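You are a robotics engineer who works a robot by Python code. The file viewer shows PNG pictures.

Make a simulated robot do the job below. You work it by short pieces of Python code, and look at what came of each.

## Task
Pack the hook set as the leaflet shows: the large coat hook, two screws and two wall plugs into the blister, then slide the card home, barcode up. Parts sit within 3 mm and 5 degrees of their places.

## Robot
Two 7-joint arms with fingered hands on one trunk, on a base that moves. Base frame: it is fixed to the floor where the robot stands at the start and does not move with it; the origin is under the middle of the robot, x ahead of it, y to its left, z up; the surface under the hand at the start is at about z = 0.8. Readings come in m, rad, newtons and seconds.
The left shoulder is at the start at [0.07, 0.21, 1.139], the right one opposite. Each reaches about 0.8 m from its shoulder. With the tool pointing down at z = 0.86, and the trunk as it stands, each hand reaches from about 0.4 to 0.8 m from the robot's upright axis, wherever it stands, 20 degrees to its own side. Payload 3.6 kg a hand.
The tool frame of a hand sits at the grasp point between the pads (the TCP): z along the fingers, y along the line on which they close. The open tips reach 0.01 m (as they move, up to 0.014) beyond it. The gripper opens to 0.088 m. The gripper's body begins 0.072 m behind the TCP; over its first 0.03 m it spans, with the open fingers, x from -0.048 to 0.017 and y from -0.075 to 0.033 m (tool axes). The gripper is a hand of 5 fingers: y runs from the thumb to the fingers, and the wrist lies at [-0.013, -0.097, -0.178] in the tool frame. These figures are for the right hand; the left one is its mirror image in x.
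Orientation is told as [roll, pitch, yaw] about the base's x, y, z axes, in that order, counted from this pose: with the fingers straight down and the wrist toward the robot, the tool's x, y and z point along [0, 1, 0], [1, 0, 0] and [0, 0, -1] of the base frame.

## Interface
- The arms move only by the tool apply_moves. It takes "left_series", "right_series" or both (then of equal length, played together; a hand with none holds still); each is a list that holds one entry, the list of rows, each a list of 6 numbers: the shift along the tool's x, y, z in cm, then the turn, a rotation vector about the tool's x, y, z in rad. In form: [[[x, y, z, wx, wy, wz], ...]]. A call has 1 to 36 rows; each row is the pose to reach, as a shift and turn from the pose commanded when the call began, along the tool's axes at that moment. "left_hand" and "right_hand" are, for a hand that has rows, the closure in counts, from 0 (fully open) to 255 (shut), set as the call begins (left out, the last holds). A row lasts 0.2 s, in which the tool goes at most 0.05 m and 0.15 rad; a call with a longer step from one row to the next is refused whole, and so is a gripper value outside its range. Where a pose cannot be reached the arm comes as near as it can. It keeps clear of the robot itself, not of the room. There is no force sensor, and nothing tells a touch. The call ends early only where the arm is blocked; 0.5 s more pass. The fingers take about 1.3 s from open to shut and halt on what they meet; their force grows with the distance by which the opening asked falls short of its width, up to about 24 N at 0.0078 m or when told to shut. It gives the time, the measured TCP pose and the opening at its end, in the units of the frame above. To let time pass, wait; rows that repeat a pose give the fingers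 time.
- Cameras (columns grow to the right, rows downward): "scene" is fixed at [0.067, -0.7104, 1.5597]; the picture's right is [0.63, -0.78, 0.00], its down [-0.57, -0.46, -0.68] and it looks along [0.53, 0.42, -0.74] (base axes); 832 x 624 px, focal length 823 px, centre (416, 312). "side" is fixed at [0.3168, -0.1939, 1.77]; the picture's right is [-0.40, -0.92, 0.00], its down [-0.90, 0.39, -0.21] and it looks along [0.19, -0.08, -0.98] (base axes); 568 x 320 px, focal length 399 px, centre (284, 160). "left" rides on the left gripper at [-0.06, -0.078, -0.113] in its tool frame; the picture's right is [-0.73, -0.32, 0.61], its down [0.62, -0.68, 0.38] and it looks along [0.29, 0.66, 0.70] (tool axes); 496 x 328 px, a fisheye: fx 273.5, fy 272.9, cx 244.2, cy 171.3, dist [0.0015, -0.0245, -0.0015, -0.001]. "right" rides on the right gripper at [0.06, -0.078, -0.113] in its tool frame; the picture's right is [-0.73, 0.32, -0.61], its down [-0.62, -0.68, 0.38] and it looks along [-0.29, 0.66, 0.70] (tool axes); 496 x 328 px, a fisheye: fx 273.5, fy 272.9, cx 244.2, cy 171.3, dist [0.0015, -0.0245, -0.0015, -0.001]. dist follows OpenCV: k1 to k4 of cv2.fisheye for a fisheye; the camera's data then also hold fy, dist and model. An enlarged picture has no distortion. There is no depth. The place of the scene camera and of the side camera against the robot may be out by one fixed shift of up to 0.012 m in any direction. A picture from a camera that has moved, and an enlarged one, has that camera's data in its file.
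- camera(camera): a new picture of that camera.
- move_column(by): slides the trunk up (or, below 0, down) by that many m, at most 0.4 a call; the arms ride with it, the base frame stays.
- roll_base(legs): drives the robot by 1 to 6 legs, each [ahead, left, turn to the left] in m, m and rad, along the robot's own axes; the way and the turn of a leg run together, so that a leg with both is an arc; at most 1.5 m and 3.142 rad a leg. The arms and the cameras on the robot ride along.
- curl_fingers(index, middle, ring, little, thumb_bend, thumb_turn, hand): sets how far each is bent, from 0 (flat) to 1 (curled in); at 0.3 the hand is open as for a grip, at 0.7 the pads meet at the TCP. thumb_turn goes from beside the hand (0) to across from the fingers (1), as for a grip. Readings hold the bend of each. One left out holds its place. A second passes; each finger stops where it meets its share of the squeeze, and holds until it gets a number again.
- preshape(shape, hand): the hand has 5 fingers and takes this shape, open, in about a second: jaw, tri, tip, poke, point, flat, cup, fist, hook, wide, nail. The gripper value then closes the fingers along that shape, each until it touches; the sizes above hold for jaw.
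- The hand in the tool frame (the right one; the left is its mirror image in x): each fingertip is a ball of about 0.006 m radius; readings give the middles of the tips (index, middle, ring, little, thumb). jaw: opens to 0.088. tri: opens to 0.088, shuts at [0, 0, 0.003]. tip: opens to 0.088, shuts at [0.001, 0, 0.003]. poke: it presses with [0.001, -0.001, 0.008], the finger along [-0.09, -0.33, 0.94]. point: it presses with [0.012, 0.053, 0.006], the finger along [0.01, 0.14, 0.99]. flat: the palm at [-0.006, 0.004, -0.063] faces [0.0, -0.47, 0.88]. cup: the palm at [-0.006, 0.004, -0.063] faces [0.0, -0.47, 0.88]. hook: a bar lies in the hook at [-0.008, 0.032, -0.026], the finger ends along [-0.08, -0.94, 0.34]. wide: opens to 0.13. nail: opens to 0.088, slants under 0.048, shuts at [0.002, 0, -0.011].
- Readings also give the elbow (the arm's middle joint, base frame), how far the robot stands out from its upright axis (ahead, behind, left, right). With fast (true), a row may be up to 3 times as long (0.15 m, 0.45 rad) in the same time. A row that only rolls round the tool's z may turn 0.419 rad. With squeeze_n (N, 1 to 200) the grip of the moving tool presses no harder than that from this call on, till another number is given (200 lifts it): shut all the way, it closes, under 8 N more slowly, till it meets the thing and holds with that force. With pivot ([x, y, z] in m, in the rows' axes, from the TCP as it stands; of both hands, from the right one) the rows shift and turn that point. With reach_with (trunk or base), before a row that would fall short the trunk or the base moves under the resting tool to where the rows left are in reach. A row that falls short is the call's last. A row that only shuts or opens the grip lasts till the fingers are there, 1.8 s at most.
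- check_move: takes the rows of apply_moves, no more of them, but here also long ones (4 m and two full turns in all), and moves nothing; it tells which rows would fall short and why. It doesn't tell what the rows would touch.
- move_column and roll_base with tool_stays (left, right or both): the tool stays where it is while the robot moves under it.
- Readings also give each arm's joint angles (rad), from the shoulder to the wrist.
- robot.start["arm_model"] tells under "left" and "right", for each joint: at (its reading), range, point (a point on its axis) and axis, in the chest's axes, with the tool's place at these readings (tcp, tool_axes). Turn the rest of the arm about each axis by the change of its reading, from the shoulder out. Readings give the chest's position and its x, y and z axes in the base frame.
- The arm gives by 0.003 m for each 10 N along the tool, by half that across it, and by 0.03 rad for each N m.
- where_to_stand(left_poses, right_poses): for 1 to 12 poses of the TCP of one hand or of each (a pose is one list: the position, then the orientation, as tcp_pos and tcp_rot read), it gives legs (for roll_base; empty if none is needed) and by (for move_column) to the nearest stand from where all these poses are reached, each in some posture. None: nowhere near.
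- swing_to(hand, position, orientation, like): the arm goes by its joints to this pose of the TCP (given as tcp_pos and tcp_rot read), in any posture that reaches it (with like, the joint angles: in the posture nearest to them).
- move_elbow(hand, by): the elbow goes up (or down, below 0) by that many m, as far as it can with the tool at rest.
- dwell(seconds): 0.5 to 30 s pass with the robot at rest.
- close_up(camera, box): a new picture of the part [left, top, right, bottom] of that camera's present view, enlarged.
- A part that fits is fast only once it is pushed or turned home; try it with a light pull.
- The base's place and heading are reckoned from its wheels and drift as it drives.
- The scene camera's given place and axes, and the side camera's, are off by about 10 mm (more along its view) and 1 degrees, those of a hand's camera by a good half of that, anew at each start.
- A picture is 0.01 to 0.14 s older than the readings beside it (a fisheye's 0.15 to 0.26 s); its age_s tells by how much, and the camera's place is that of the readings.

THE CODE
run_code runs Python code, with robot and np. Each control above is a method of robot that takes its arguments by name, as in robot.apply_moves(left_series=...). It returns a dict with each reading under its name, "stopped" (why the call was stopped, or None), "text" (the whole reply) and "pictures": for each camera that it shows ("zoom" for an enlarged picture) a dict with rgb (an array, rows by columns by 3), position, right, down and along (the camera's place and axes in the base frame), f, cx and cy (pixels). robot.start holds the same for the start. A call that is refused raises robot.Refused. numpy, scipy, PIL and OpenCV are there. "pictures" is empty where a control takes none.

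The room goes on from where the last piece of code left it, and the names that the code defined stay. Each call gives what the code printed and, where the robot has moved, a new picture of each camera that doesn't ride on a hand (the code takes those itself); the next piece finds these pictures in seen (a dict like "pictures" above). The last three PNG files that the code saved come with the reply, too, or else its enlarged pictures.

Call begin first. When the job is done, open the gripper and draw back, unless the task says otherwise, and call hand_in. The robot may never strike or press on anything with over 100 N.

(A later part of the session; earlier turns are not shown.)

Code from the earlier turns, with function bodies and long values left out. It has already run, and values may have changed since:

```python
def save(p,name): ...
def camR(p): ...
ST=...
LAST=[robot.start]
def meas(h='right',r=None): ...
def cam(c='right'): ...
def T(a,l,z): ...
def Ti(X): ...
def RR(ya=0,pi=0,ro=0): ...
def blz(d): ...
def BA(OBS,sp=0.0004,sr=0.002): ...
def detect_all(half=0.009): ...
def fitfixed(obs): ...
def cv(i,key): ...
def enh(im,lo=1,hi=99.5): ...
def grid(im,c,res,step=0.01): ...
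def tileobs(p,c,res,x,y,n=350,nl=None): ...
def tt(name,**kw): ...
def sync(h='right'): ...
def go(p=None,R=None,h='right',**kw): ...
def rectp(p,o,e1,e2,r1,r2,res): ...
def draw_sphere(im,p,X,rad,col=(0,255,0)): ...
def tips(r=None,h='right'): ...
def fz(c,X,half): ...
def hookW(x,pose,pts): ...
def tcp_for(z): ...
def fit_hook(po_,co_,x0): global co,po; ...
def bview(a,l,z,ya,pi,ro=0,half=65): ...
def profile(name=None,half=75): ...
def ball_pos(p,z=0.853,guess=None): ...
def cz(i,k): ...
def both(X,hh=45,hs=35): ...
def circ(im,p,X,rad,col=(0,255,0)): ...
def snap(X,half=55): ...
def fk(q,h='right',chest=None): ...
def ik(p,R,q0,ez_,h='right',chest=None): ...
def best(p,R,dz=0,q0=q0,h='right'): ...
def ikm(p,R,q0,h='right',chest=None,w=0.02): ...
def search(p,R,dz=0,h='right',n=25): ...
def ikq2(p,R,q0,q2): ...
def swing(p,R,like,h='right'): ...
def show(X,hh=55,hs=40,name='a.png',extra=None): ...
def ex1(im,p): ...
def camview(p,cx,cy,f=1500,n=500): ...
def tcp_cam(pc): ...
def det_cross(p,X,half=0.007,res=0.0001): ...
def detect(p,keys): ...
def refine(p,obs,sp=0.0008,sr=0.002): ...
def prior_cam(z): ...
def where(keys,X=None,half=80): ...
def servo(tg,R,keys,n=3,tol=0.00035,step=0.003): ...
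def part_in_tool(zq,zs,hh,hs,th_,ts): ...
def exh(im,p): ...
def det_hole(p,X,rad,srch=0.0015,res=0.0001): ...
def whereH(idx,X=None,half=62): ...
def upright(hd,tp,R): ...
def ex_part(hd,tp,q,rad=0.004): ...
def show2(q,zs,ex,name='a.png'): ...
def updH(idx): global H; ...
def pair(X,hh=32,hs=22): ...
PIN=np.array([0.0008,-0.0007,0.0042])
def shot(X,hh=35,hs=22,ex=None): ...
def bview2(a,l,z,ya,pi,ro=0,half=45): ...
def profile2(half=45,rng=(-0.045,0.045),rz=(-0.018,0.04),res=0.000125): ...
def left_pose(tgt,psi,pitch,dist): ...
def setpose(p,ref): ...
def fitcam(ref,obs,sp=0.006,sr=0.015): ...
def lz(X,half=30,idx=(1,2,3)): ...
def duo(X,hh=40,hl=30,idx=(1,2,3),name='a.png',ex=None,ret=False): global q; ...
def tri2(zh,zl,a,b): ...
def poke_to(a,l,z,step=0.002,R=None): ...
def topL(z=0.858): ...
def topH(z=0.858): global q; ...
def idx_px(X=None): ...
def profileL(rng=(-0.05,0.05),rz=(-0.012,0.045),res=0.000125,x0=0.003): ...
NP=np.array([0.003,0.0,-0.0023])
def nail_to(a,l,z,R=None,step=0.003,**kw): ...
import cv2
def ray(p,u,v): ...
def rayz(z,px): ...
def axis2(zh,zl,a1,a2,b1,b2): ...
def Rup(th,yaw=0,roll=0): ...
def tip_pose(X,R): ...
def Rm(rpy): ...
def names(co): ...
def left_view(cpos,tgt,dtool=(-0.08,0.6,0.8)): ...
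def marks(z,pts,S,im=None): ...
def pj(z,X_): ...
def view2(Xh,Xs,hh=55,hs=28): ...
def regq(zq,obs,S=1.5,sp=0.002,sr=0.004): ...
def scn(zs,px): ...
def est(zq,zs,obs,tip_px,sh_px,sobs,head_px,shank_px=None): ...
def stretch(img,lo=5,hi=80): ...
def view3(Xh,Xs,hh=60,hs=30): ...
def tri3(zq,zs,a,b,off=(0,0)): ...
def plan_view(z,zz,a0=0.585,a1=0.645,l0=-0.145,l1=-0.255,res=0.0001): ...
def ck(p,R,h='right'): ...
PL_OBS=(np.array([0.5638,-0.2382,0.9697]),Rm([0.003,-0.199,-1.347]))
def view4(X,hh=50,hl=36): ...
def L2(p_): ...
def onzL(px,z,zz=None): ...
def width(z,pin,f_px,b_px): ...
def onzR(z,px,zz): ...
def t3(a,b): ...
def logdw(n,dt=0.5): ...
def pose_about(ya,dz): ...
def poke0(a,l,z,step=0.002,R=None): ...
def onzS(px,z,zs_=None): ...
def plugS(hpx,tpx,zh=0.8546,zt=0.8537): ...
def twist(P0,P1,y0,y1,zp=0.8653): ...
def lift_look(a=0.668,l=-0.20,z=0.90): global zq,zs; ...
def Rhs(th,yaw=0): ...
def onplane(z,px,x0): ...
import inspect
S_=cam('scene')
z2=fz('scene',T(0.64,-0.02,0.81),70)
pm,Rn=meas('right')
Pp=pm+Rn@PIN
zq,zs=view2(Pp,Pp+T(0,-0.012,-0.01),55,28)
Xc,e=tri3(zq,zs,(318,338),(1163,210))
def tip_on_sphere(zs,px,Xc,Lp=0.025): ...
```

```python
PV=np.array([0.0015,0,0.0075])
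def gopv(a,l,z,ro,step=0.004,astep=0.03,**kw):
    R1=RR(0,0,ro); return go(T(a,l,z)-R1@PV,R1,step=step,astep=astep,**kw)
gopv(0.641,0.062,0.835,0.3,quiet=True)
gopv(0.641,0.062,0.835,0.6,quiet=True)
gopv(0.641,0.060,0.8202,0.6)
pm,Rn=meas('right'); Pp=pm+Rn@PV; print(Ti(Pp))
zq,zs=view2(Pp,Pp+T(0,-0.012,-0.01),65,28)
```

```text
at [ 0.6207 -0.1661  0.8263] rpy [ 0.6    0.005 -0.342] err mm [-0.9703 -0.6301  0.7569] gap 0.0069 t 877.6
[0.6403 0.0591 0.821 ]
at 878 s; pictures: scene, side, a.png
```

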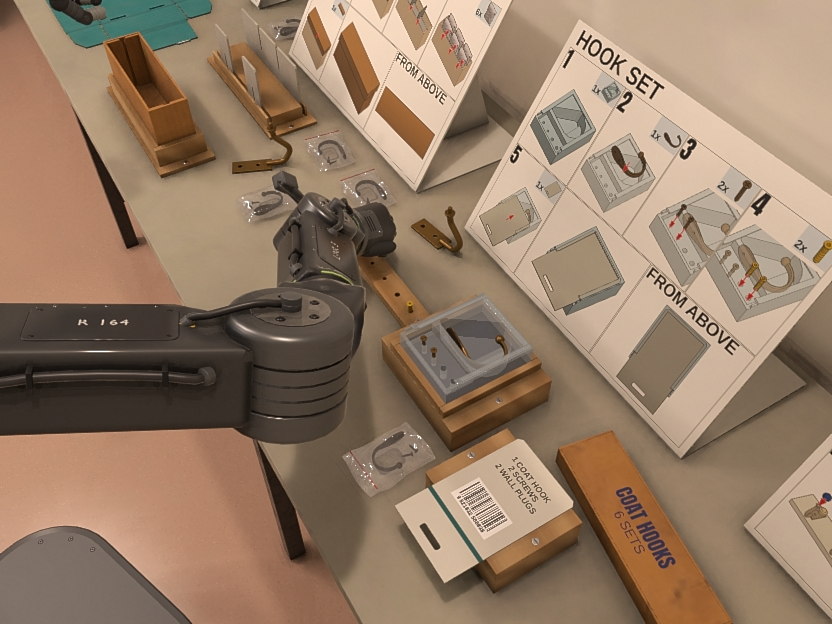

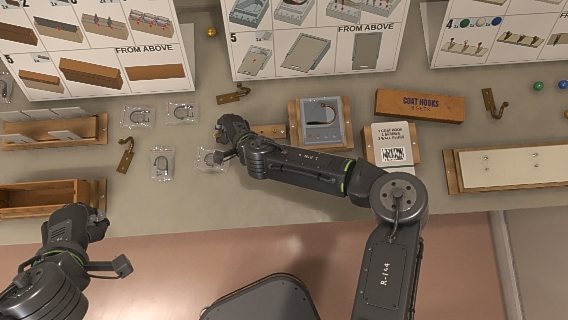

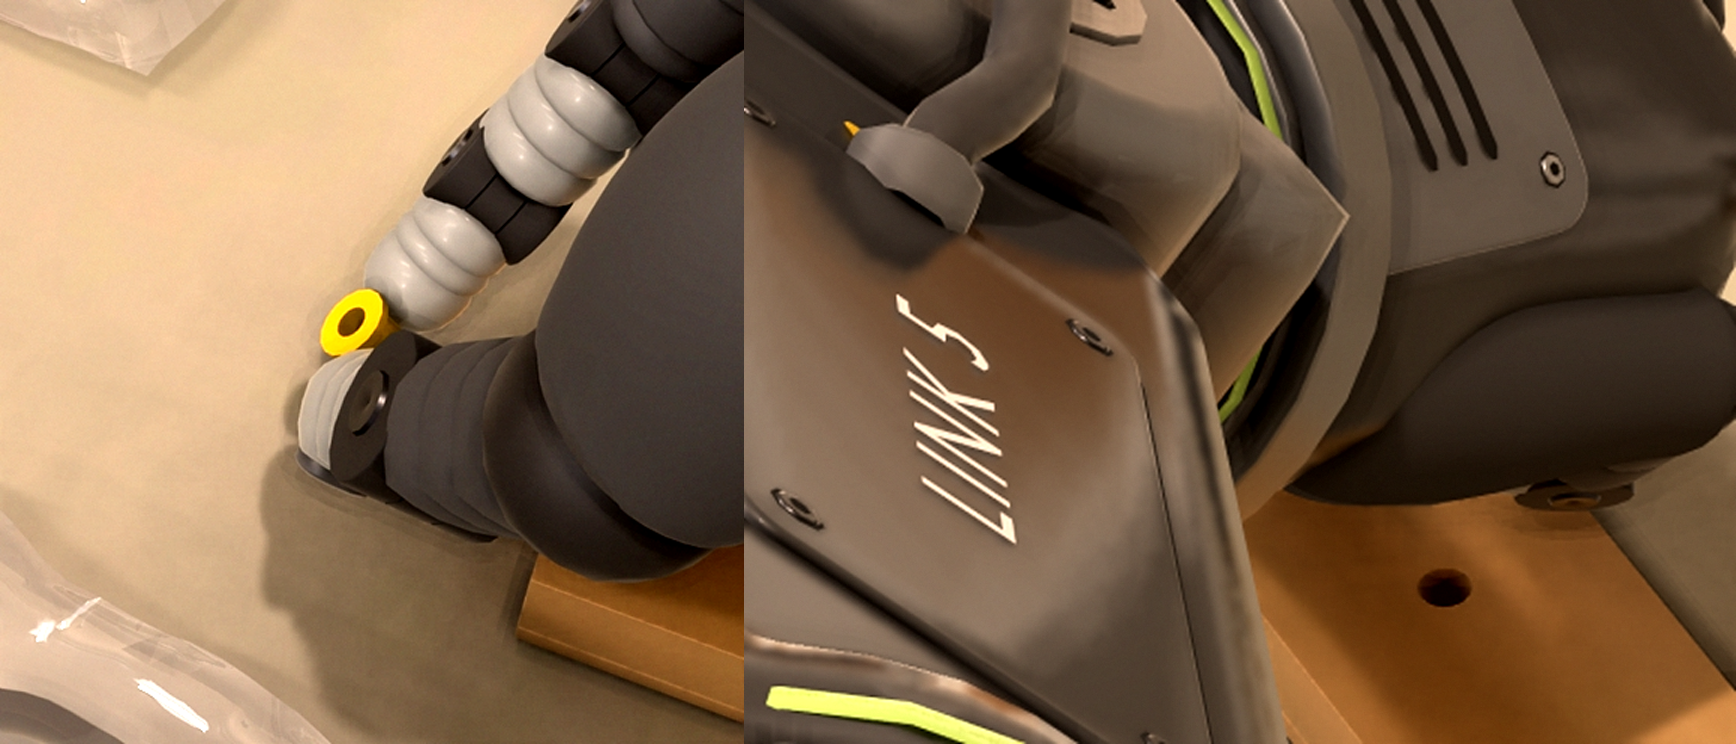

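```python
for th in [46,54,62]:
    t_=np.radians(th); r=gopv(0.641,0.0388+0.0213*np.cos(t_),0.8046+0.0213*np.sin(t_),0.6,step=0.0015,quiet=True); print(th,r['right_finger_gap'])
pm,Rn=meas('right'); Pp=pm+Rn@PV; print(Ti(Pp))
zq=snap(Pp,45); save(cv2.resize(enh(zq['rgb']),(744,744),interpolation=cv2.INTER_CUBIC),'a.png')
```

```text
46 0.0069
54 0.0069
62 0.0069
[0.6405 0.0502 0.824 ]
at 881 s; pictures: scene, side, a.png
```

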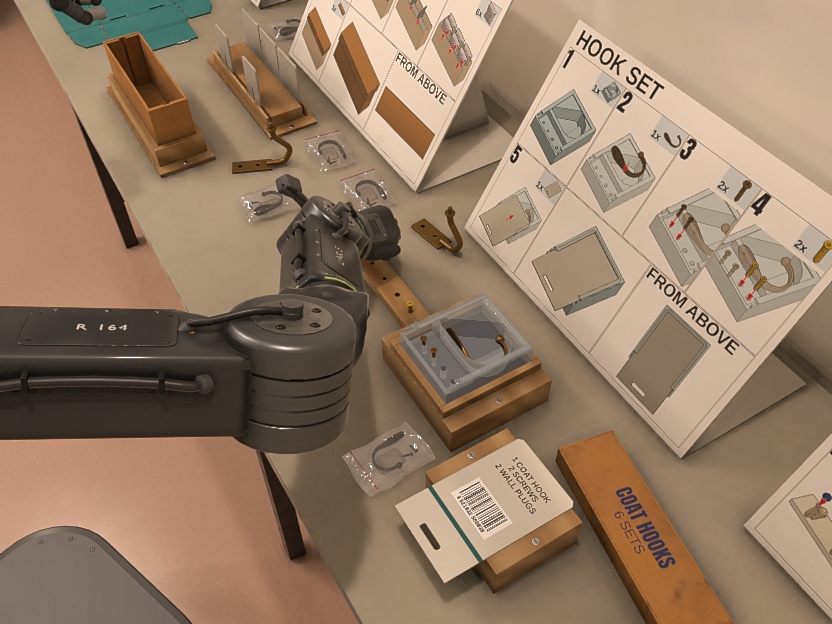

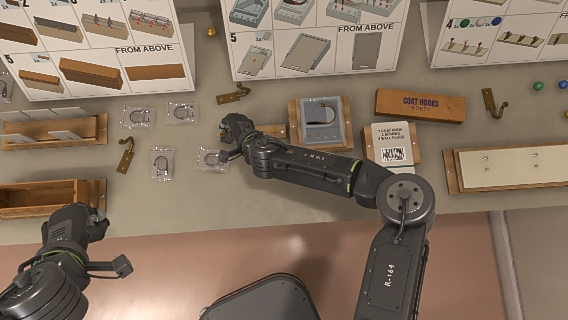

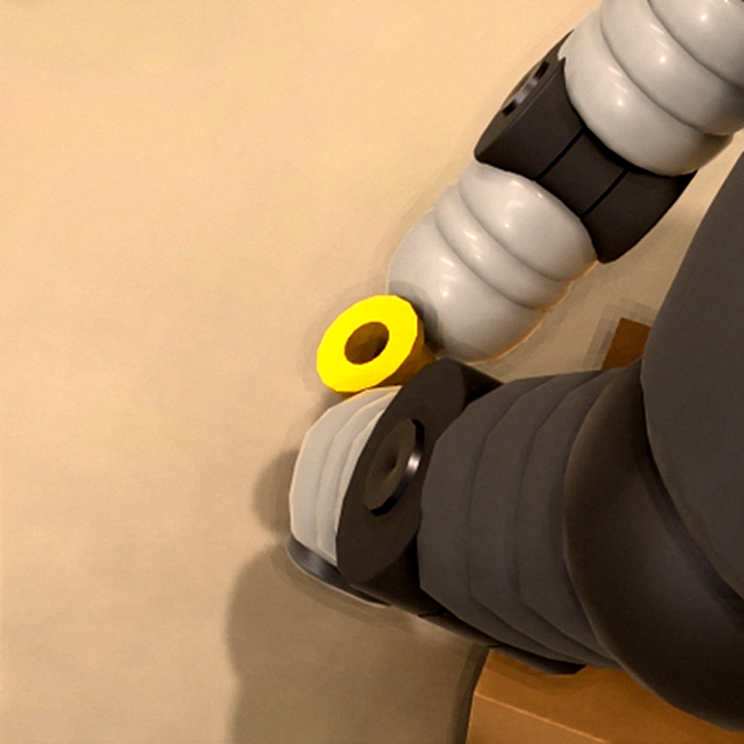

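```python
ims=[]
for th in [70,78,88]:
    t_=np.radians(th); r=gopv(0.641,0.0388+0.0213*np.cos(t_),0.8046+0.0213*np.sin(t_),0.6,step=0.0015,quiet=True); print(th,r['right_finger_gap'])
    if th>70:
        pm,Rn=meas('right'); Pp=pm+Rn@PV; print(Ti(Pp))
        zq=snap(Pp,45); ims.append(cv2.resize(enh(zq['rgb']),(744,744),interpolation=cv2.INTER_CUBIC))
save(np.hstack(ims),'a.png')
```

```text
70 0.0072
78 0.0072
[0.64   0.0413 0.8258]
88 0.0072
[0.6408 0.0399 0.8263]
at 885 s; pictures: scene, side, a.png
```

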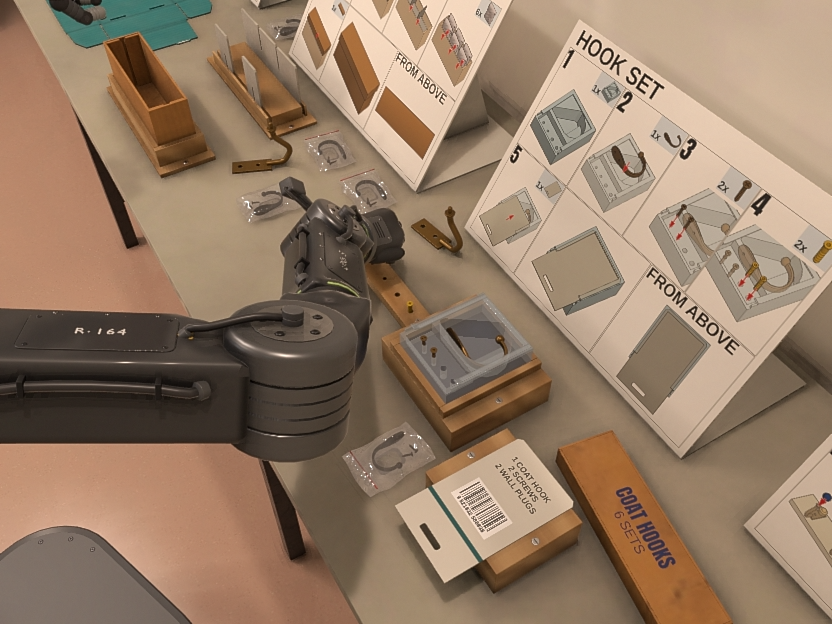

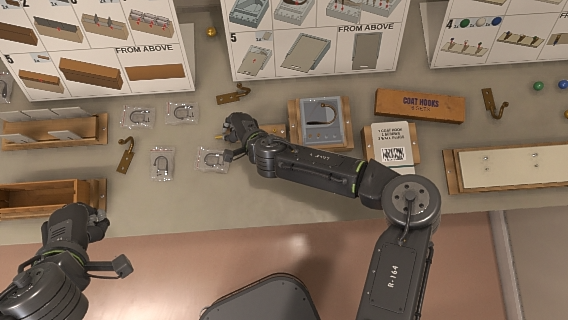

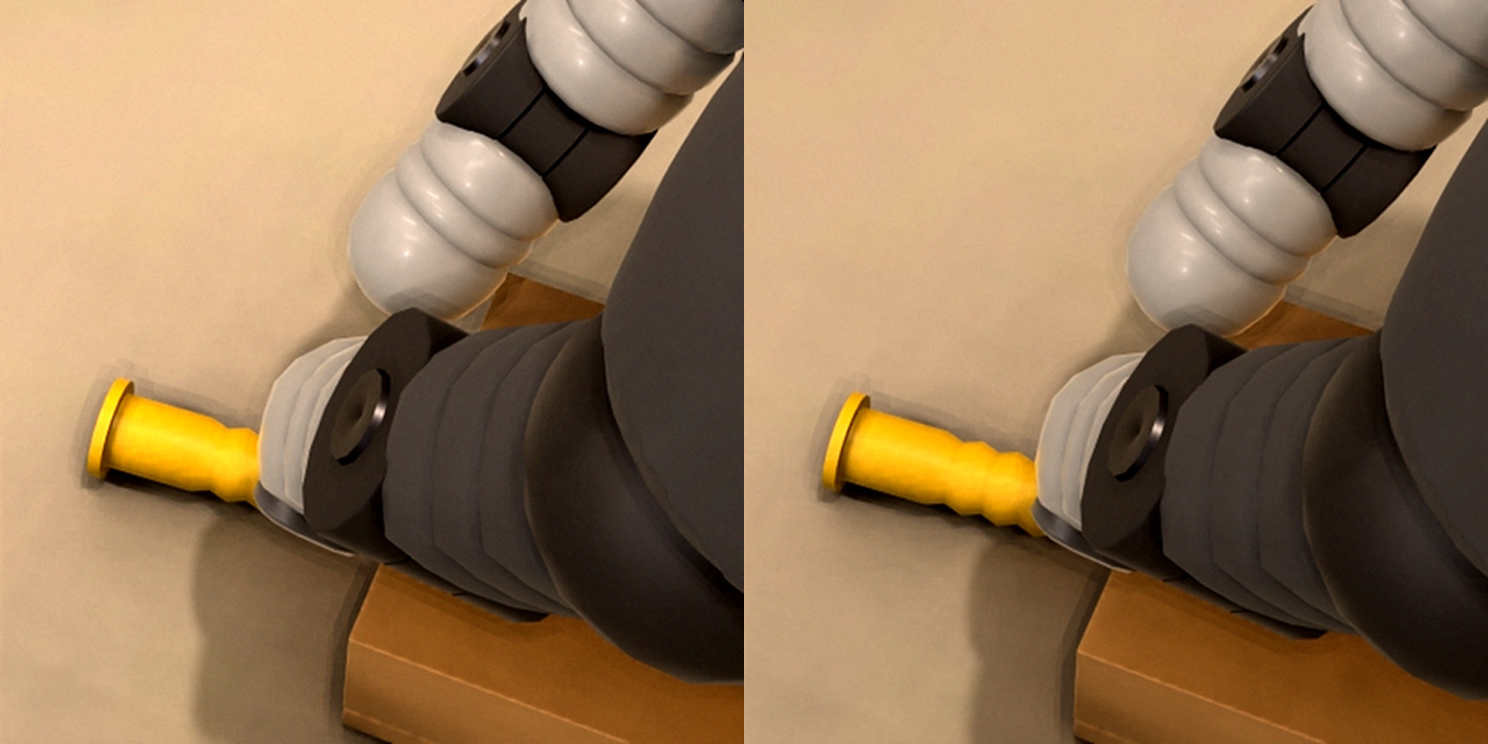

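```python
gopv(0.641,0.045,0.87,0.6,step=0.015,quiet=True)
go(T(0.643,0.04,0.88),RR(0,0,0),quiet=True,grip=200)
print('NP',NP)
import types
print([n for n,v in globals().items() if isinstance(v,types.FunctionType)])
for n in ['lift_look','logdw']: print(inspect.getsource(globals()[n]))
Xg=T(0.64,0.055,0.802)
zq,zs=view2(Xg,Xg,45,24)
```

```text
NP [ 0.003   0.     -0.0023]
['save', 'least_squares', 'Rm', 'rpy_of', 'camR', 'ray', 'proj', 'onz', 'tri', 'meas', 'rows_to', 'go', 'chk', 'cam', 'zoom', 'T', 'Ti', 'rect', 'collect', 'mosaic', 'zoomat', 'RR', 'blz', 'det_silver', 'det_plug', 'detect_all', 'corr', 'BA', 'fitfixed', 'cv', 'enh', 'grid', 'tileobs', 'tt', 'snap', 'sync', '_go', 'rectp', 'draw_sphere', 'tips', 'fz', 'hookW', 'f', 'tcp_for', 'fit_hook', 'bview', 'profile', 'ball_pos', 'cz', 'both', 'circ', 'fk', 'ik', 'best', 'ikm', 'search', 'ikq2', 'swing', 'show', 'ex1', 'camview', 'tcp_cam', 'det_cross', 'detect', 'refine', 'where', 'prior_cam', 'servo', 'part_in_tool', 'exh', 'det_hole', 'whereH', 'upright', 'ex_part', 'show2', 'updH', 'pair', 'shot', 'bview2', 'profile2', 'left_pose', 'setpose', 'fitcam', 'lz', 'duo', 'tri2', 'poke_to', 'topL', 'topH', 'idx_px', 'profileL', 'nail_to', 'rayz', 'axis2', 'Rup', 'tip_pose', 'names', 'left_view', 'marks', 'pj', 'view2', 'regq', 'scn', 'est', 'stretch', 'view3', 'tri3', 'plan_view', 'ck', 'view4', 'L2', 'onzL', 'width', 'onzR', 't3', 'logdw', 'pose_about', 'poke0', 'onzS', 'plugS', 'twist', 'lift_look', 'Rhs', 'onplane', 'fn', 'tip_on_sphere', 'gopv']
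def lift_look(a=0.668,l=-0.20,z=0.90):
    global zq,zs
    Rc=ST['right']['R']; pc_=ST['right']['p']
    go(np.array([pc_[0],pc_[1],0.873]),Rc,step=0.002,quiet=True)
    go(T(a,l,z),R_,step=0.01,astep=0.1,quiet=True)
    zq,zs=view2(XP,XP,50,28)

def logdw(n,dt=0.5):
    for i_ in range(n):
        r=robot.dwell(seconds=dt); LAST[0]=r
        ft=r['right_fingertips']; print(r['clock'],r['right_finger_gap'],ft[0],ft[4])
at 888 s; pictures: scene, side, a.png
```

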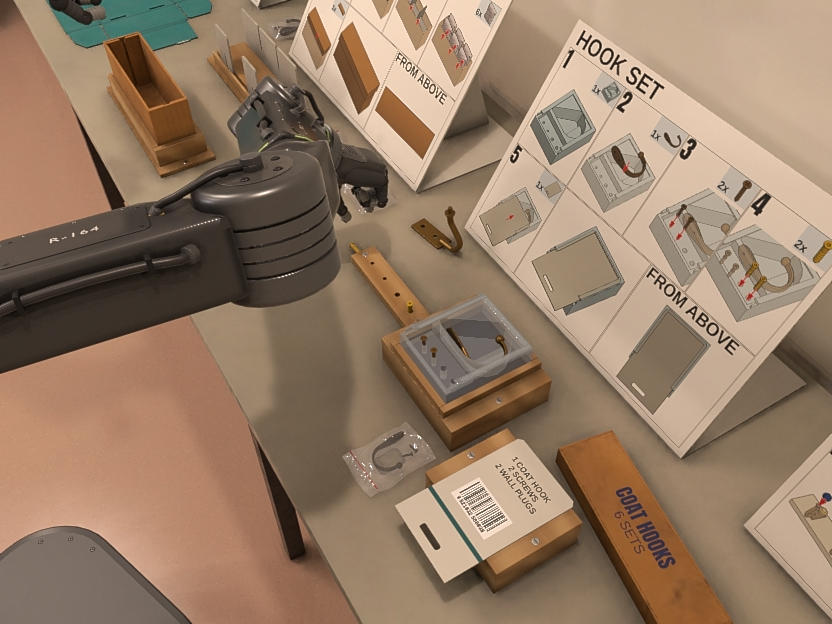

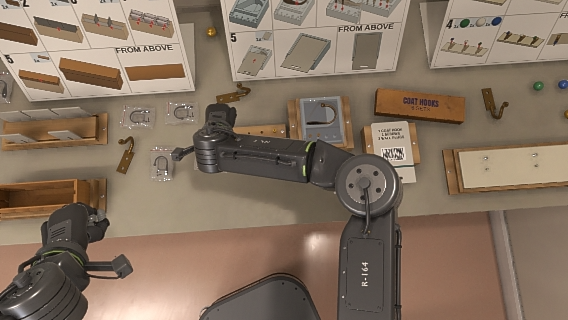

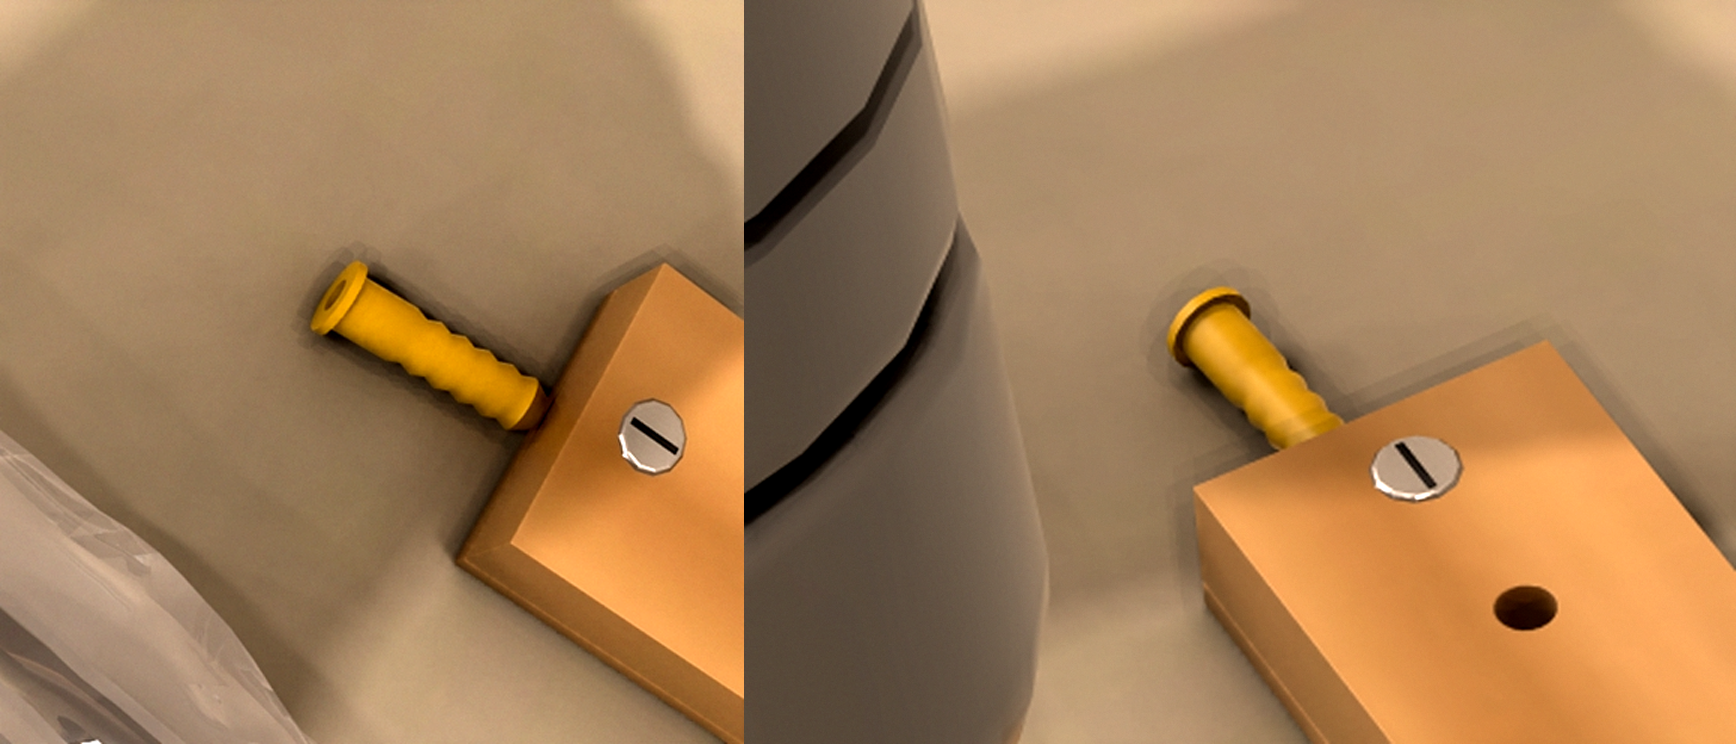

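```python
Xc,e=tri3(zq,zs,(338,296),(1209,325)); print('collar',Ti(Xc),e)
print(Ti(onzR(zq,(338,296),0.8025)),Ti(onzR(zq,(540,413),0.8015)),Ti(onzS((1209,325),0.8025)))
print('strip corners',Ti(onzR(zq,(511,543),0.8112)),Ti(onzR(zq,(665,263),0.8112)),Ti(onzR(zq,(652,436),0.8115)))
print(PL_OBS if 'PL_OBS' in globals() else None)
```

```text
collar [0.6404 0.0632 0.8007] [0.42, 0.42]
[0.6392 0.0635 0.8025] [0.6415 0.0386 0.8015] [0.6401 0.0616 0.8025]
strip corners [0.6252 0.0375 0.8112] [0.6591 0.0374 0.8112] [0.642  0.0297 0.8115]
(array([ 0.5638, -0.2382,  0.9697]), array([[ 0.9749,  0.2176,  0.0468],
       [ 0.2225, -0.9558, -0.1921],
       [ 0.0029,  0.1977, -0.9803]]))
at 888 s; pictures: none, as the robot has not moved
```

```python
LAST[0]=robot.preshape(shape='nail',hand='right')
Rk=RR(np.radians(5),0,0)
for g in [190,205]:
    r=nail_to(0.6408,0.0535,0.84,Rk,step=0.02,grip=g,hold=3,squeeze_n=1); print(g,r['right_finger_gap'],r['right_fingertips'][0],r['right_fingertips'][4])
r=nail_to(0.6408,0.0535,0.812,Rk,step=0.006)
pm,Rn=meas('right'); print(Ti(pm+Rn@NP))
Xg=T(0.6408,0.0535,0.806)
zq,zs=view2(Xg,Xg,45,24)
```

```text
190 0.0249 [0.0024, 0.0167, -0.0103] [0.0022, -0.0203, -0.0122]
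205 0.0176 [0.0025, 0.0141, -0.0101] [0.0017, -0.0164, -0.0126]
[0.6413 0.0542 0.8114]
at 895 s; pictures: scene, side, a.png
```

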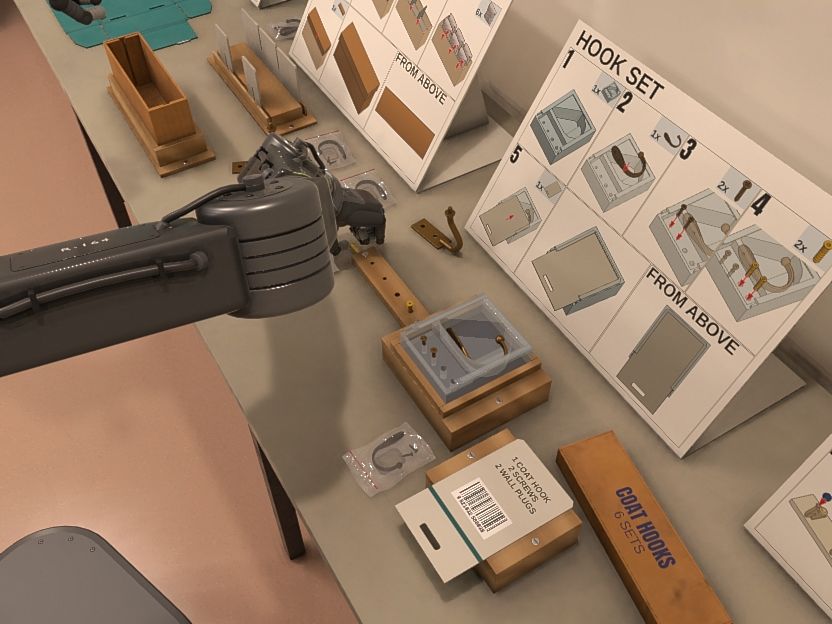

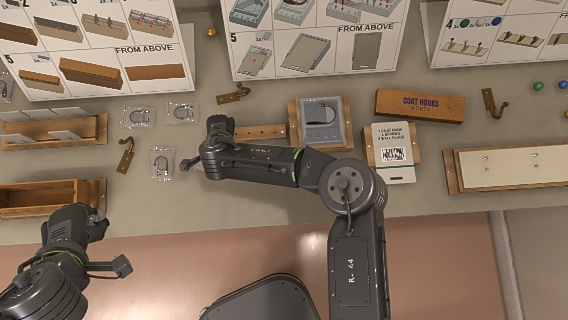

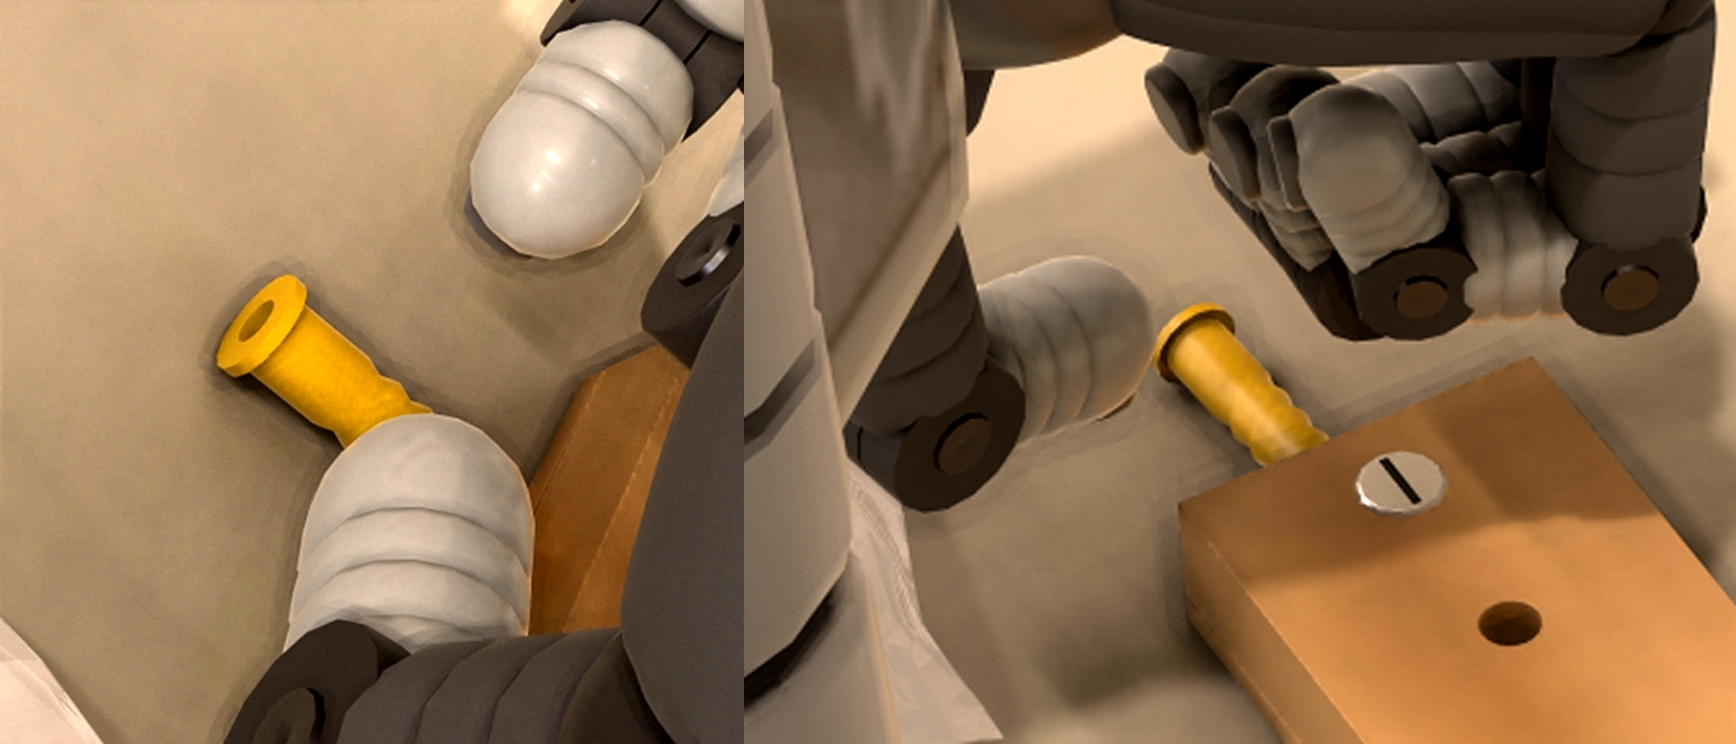

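```python
def toolpt(px,xt):
    o_,d_=ray(zs,*scn(zs,px)); o2=Rn.T@(o_-pm); d2=Rn.T@d_; return (o2+d2*(xt-o2[0])/d2[0])*1e3
print(LAST[0]['right_fingertips'])
print(toolpt((1428,296),-0.037),toolpt((1630,287),-0.037),toolpt((965,442),-0.005))
for z in [0.806,0.803,0.801,0.7995,0.798]:
    r=nail_to(0.6408,0.0535,z,Rk,step=0.003); pm,Rn=meas('right'); print(z,Ti(pm+Rn@NP),r['right_fingertips'][0],r['right_fingertips'][4],r['right_finger_gap'])
Xg=T(0.6408,0.0535,0.802)
zq,zs=view2(Xg,Xg,45,24)
```

```text
[[0.0025, 0.0141, -0.0101], [-0.0074, -0.0031, -0.0406], [-0.0213, -0.0057, -0.0462], [-0.0296, -0.0073, -0.052], [0.0017, -0.0164, -0.0126]]
[-37.      -5.7391 -38.5436] [-37.      13.7197 -28.4471] [ -5.     -32.1195 -11.9123]
0.806 [0.6401 0.0538 0.8061] [0.0025, 0.0141, -0.0101] [0.0017, -0.0164, -0.0126] 0.0176
0.803 [0.6409 0.0528 0.8028] [0.0025, 0.0141, -0.0101] [0.0017, -0.0164, -0.0126] 0.0176
0.801 [0.6402 0.0541 0.8006] [0.0025, 0.0141, -0.0101] [0.0017, -0.0164, -0.0126] 0.0176
0.7995 [0.6418 0.0536 0.7992] [0.0025, 0.0141, -0.0101] [0.0017, -0.0164, -0.0126] 0.0176
0.798 [0.6408 0.0532 0.7989] [0.0025, 0.0141, -0.0101] [0.0017, -0.0164, -0.0126] 0.0176
at 899 s; pictures: scene, side, a.png
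```

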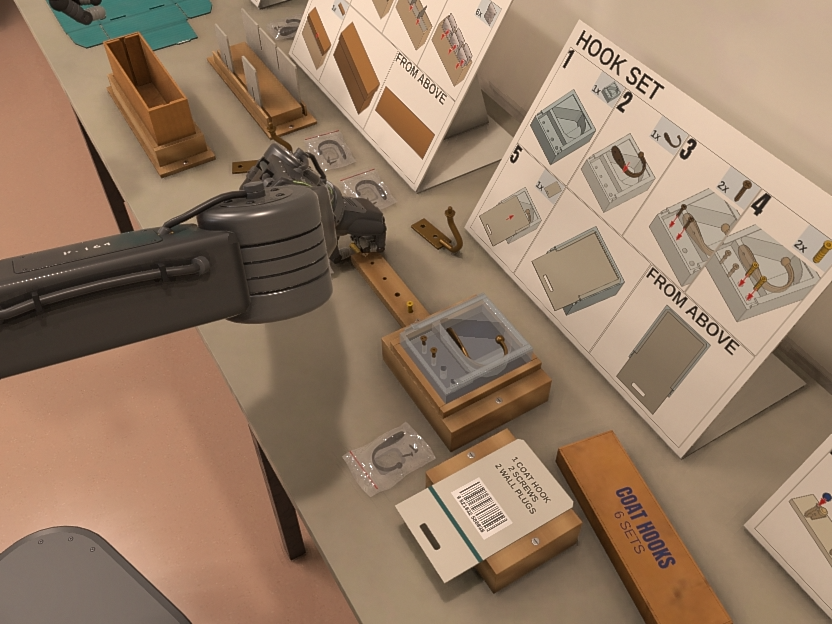

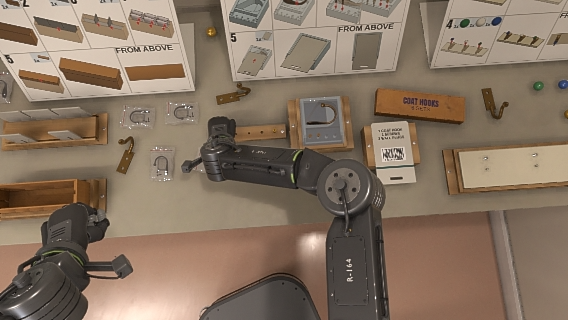

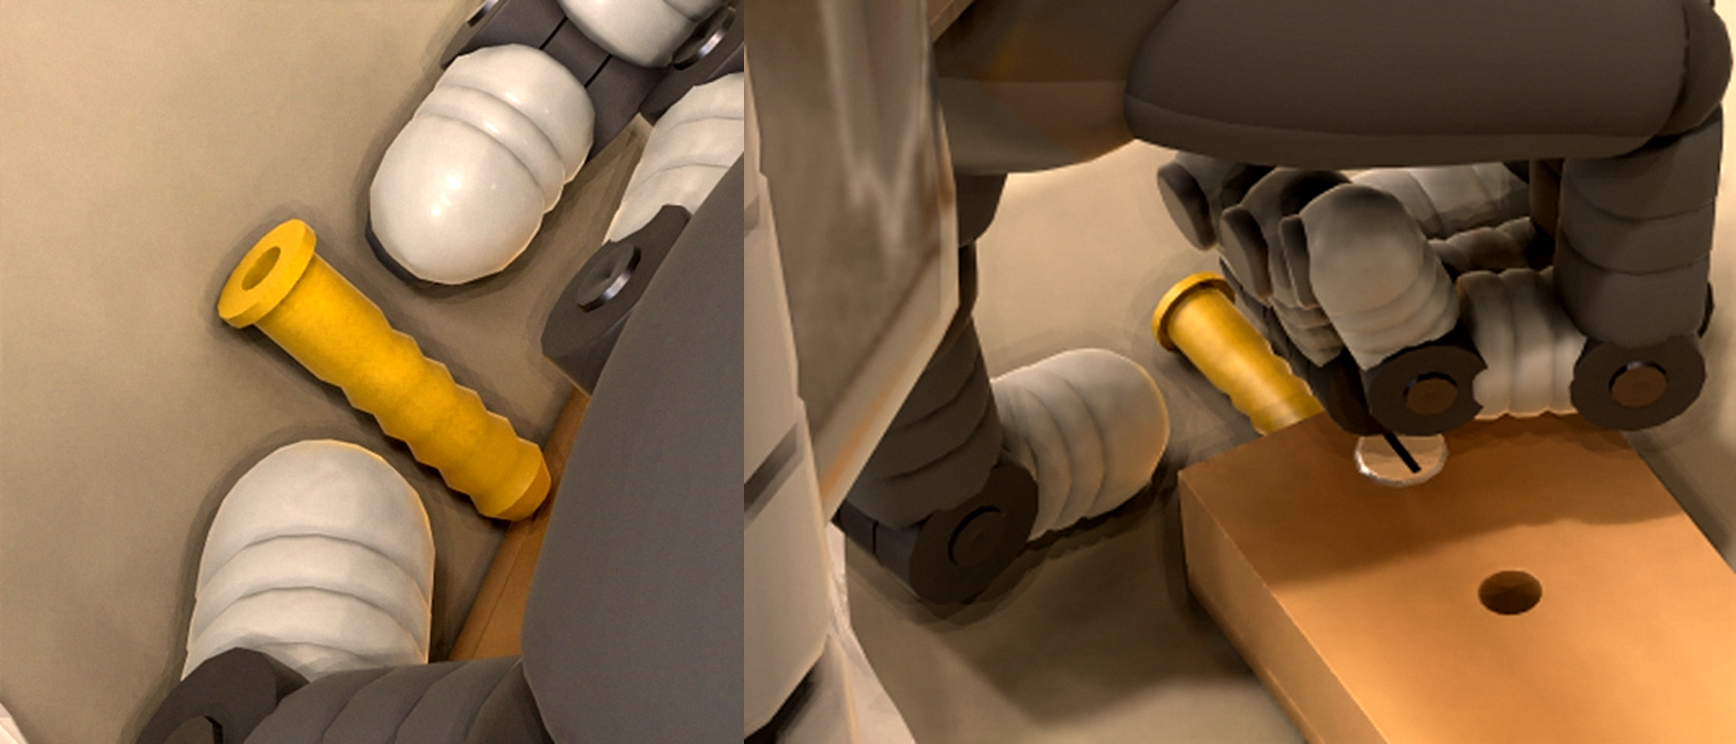

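```python
for z in [0.797,0.796]:
    r=nail_to(0.6408,0.0540,z,Rk,step=0.003); pm,Rn=meas('right'); print(z,Ti(pm+Rn@NP),r['right_fingertips'][0],r['right_fingertips'][4],r['right_finger_gap'])
    if r['right_fingertips'][0][2]<-0.0102: break
zq,zs=view2(Xg,Xg,45,24)
```

```text
0.797 [0.6409 0.0535 0.7985] [0.002, 0.016, -0.0108] [0.002, -0.0154, -0.0114] 0.0183
at 900 s; pictures: scene, side, a.png
```

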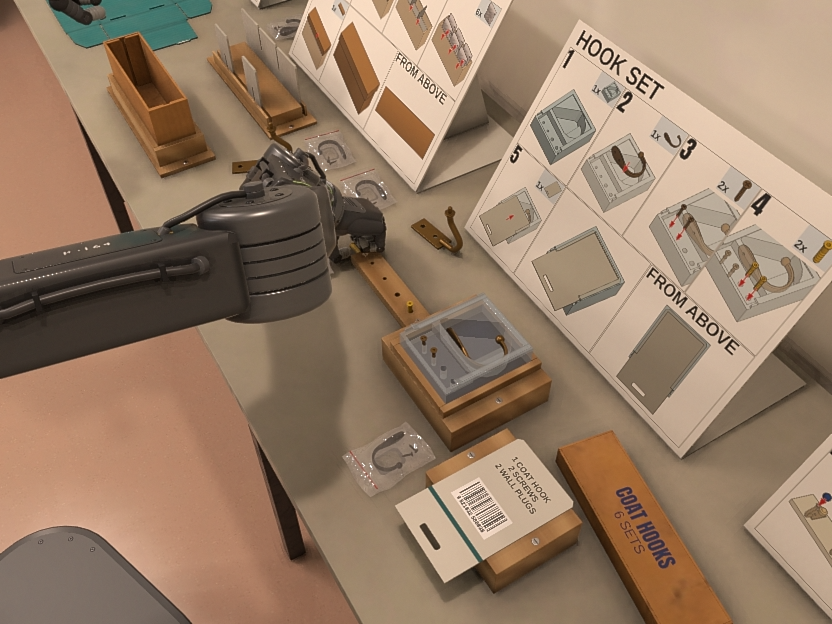

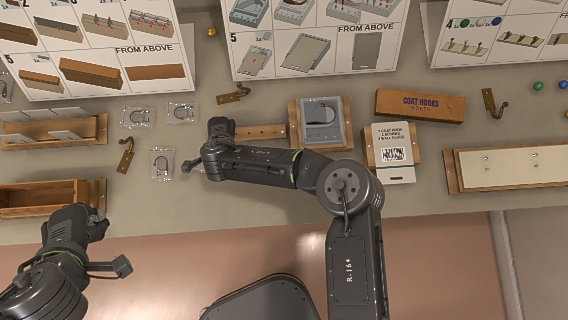

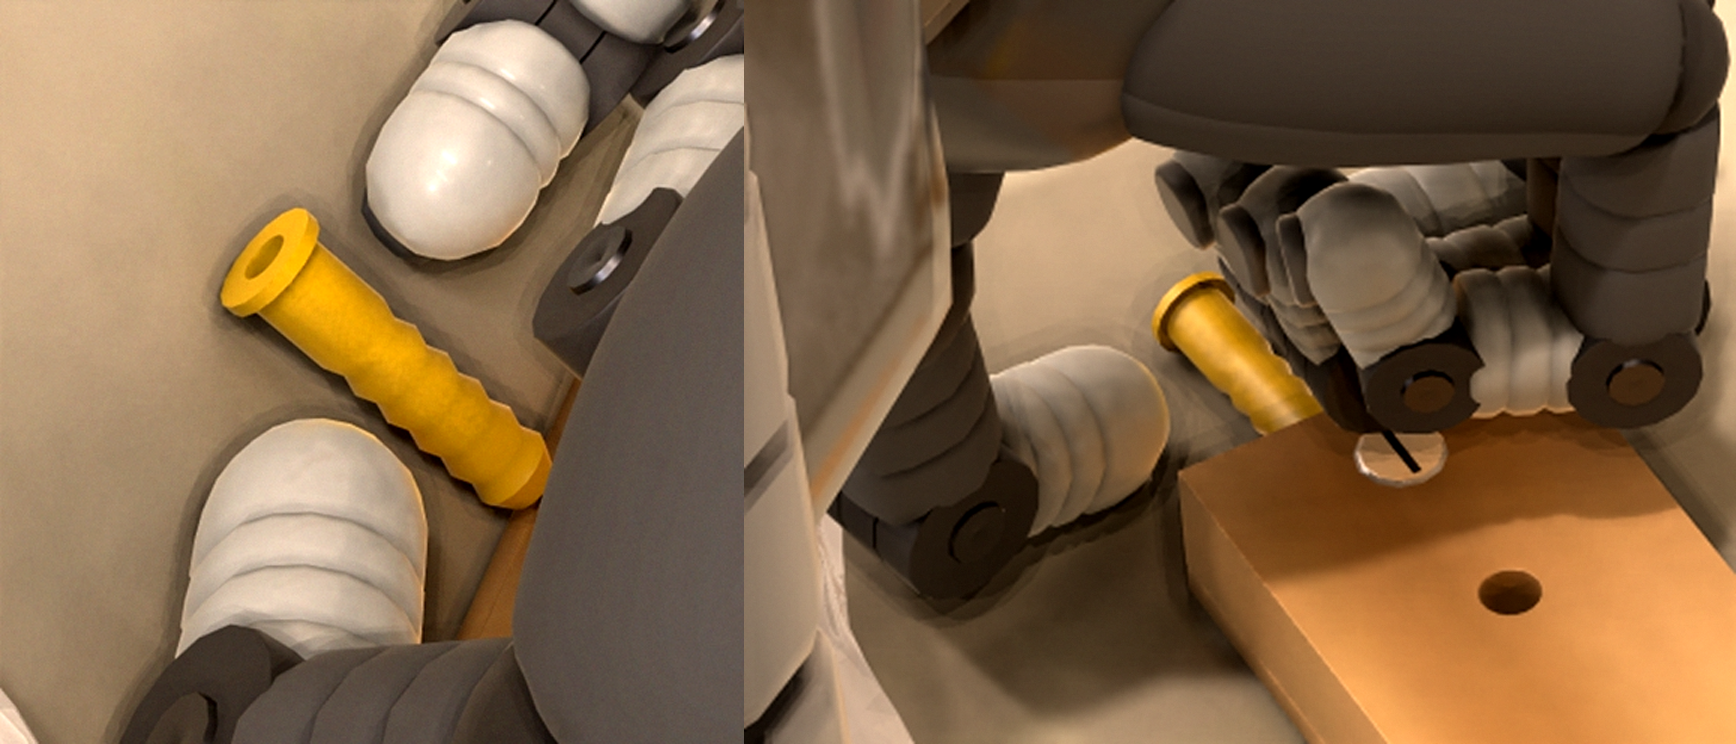

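```python
r=nail_to(0.6408,0.0540,0.7975,Rk,step=0.003,grip=255,squeeze_n=1,hold=6); print(r['right_fingertips'][0],r['right_fingertips'][4],r['right_finger_gap'],r['clock'])
logdw(2)
zq,zs=view2(Xg,Xg,45,24)
```

```text
[0.0029, 0.0063, -0.01] [0.0019, -0.0099, -0.0125] 0.003 901.8
902.3 0.0027 [0.0029, 0.0063, -0.01] [0.0019, -0.0099, -0.0125]
902.8 0.0027 [0.0029, 0.0063, -0.01] [0.0019, -0.0099, -0.0125]
at 903 s; pictures: scene, side, a.png
```

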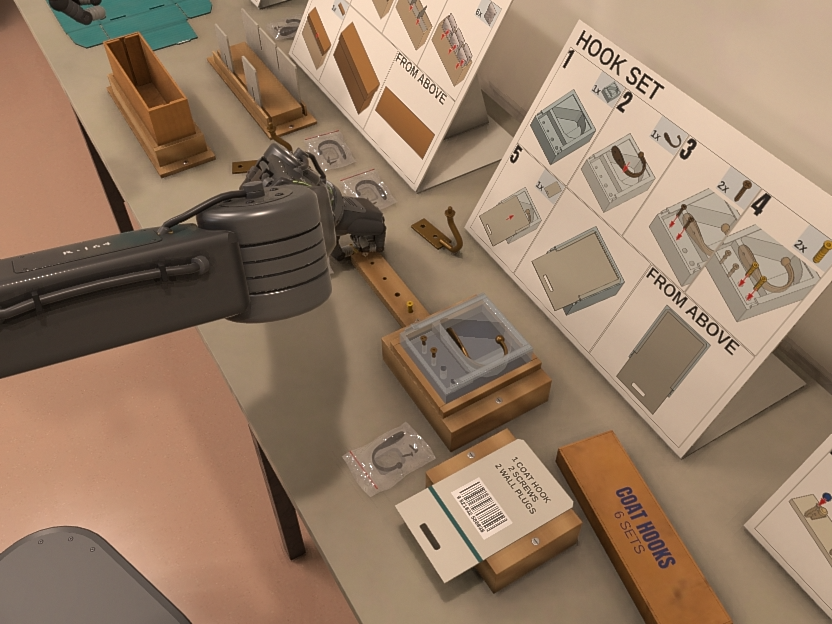

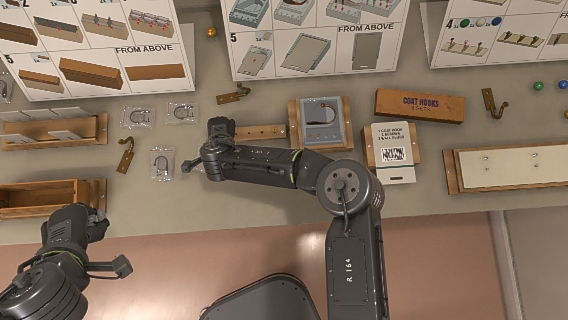

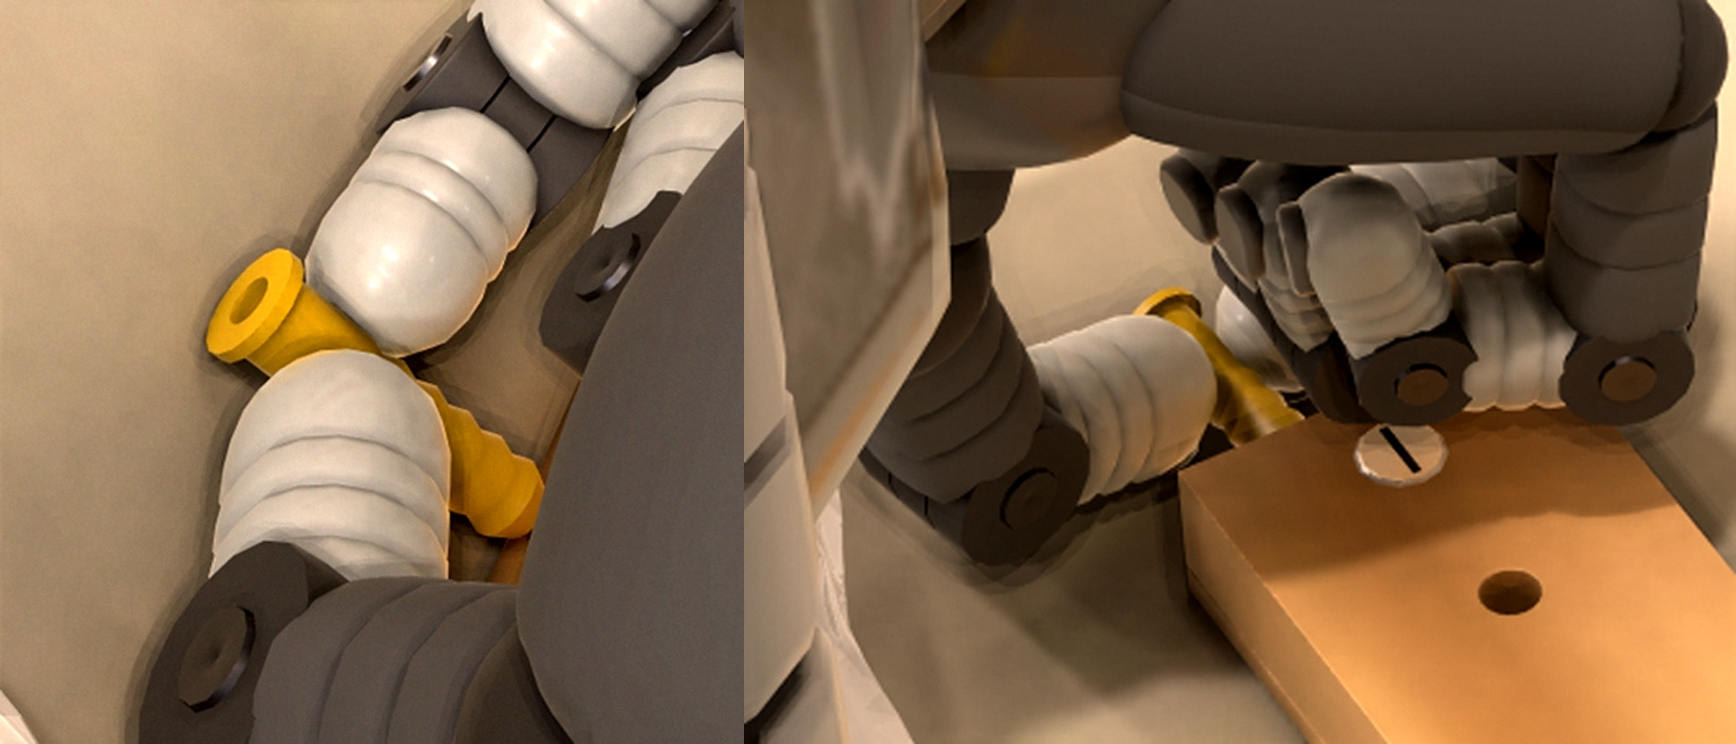

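```python
r=nail_to(0.6408,0.0555,0.803,Rk,step=0.002); print(r['right_fingertips'][0],r['right_fingertips'][4],r['right_finger_gap'],r['clock'])
r=nail_to(0.6408,0.0555,0.818,Rk,step=0.005); print(r['right_fingertips'][0],r['right_fingertips'][4],r['right_finger_gap'],r['clock'])
logdw(3,1)
Xg=T(0.6408,0.0555,0.82)
zq,zs=view2(Xg,Xg,45,24)
print([ (y_,ck(T(0.52,-0.12,0.80),RR(np.radians(y_),0,0))) for y_ in (-60,-75)])
```

```text
[0.0025, 0.0054, -0.0103] [0.0019, -0.0099, -0.0125] 0.0024 904.5
[0.0034, 0.0044, -0.0113] [0.0019, -0.0099, -0.0125] 0.0032 905.7
906.7 0.0032 [0.0034, 0.0044, -0.0113] [0.0019, -0.0099, -0.0125]
907.7 0.0032 [0.0034, 0.0044, -0.0113] [0.0019, -0.0099, -0.0125]
908.7 0.0032 [0.0034, 0.0044, -0.0113] [0.0019, -0.0099, -0.0125]
[(-60, 'ok'), (-75, 'ok')]
at 909 s; pictures: scene, side, a.png
```

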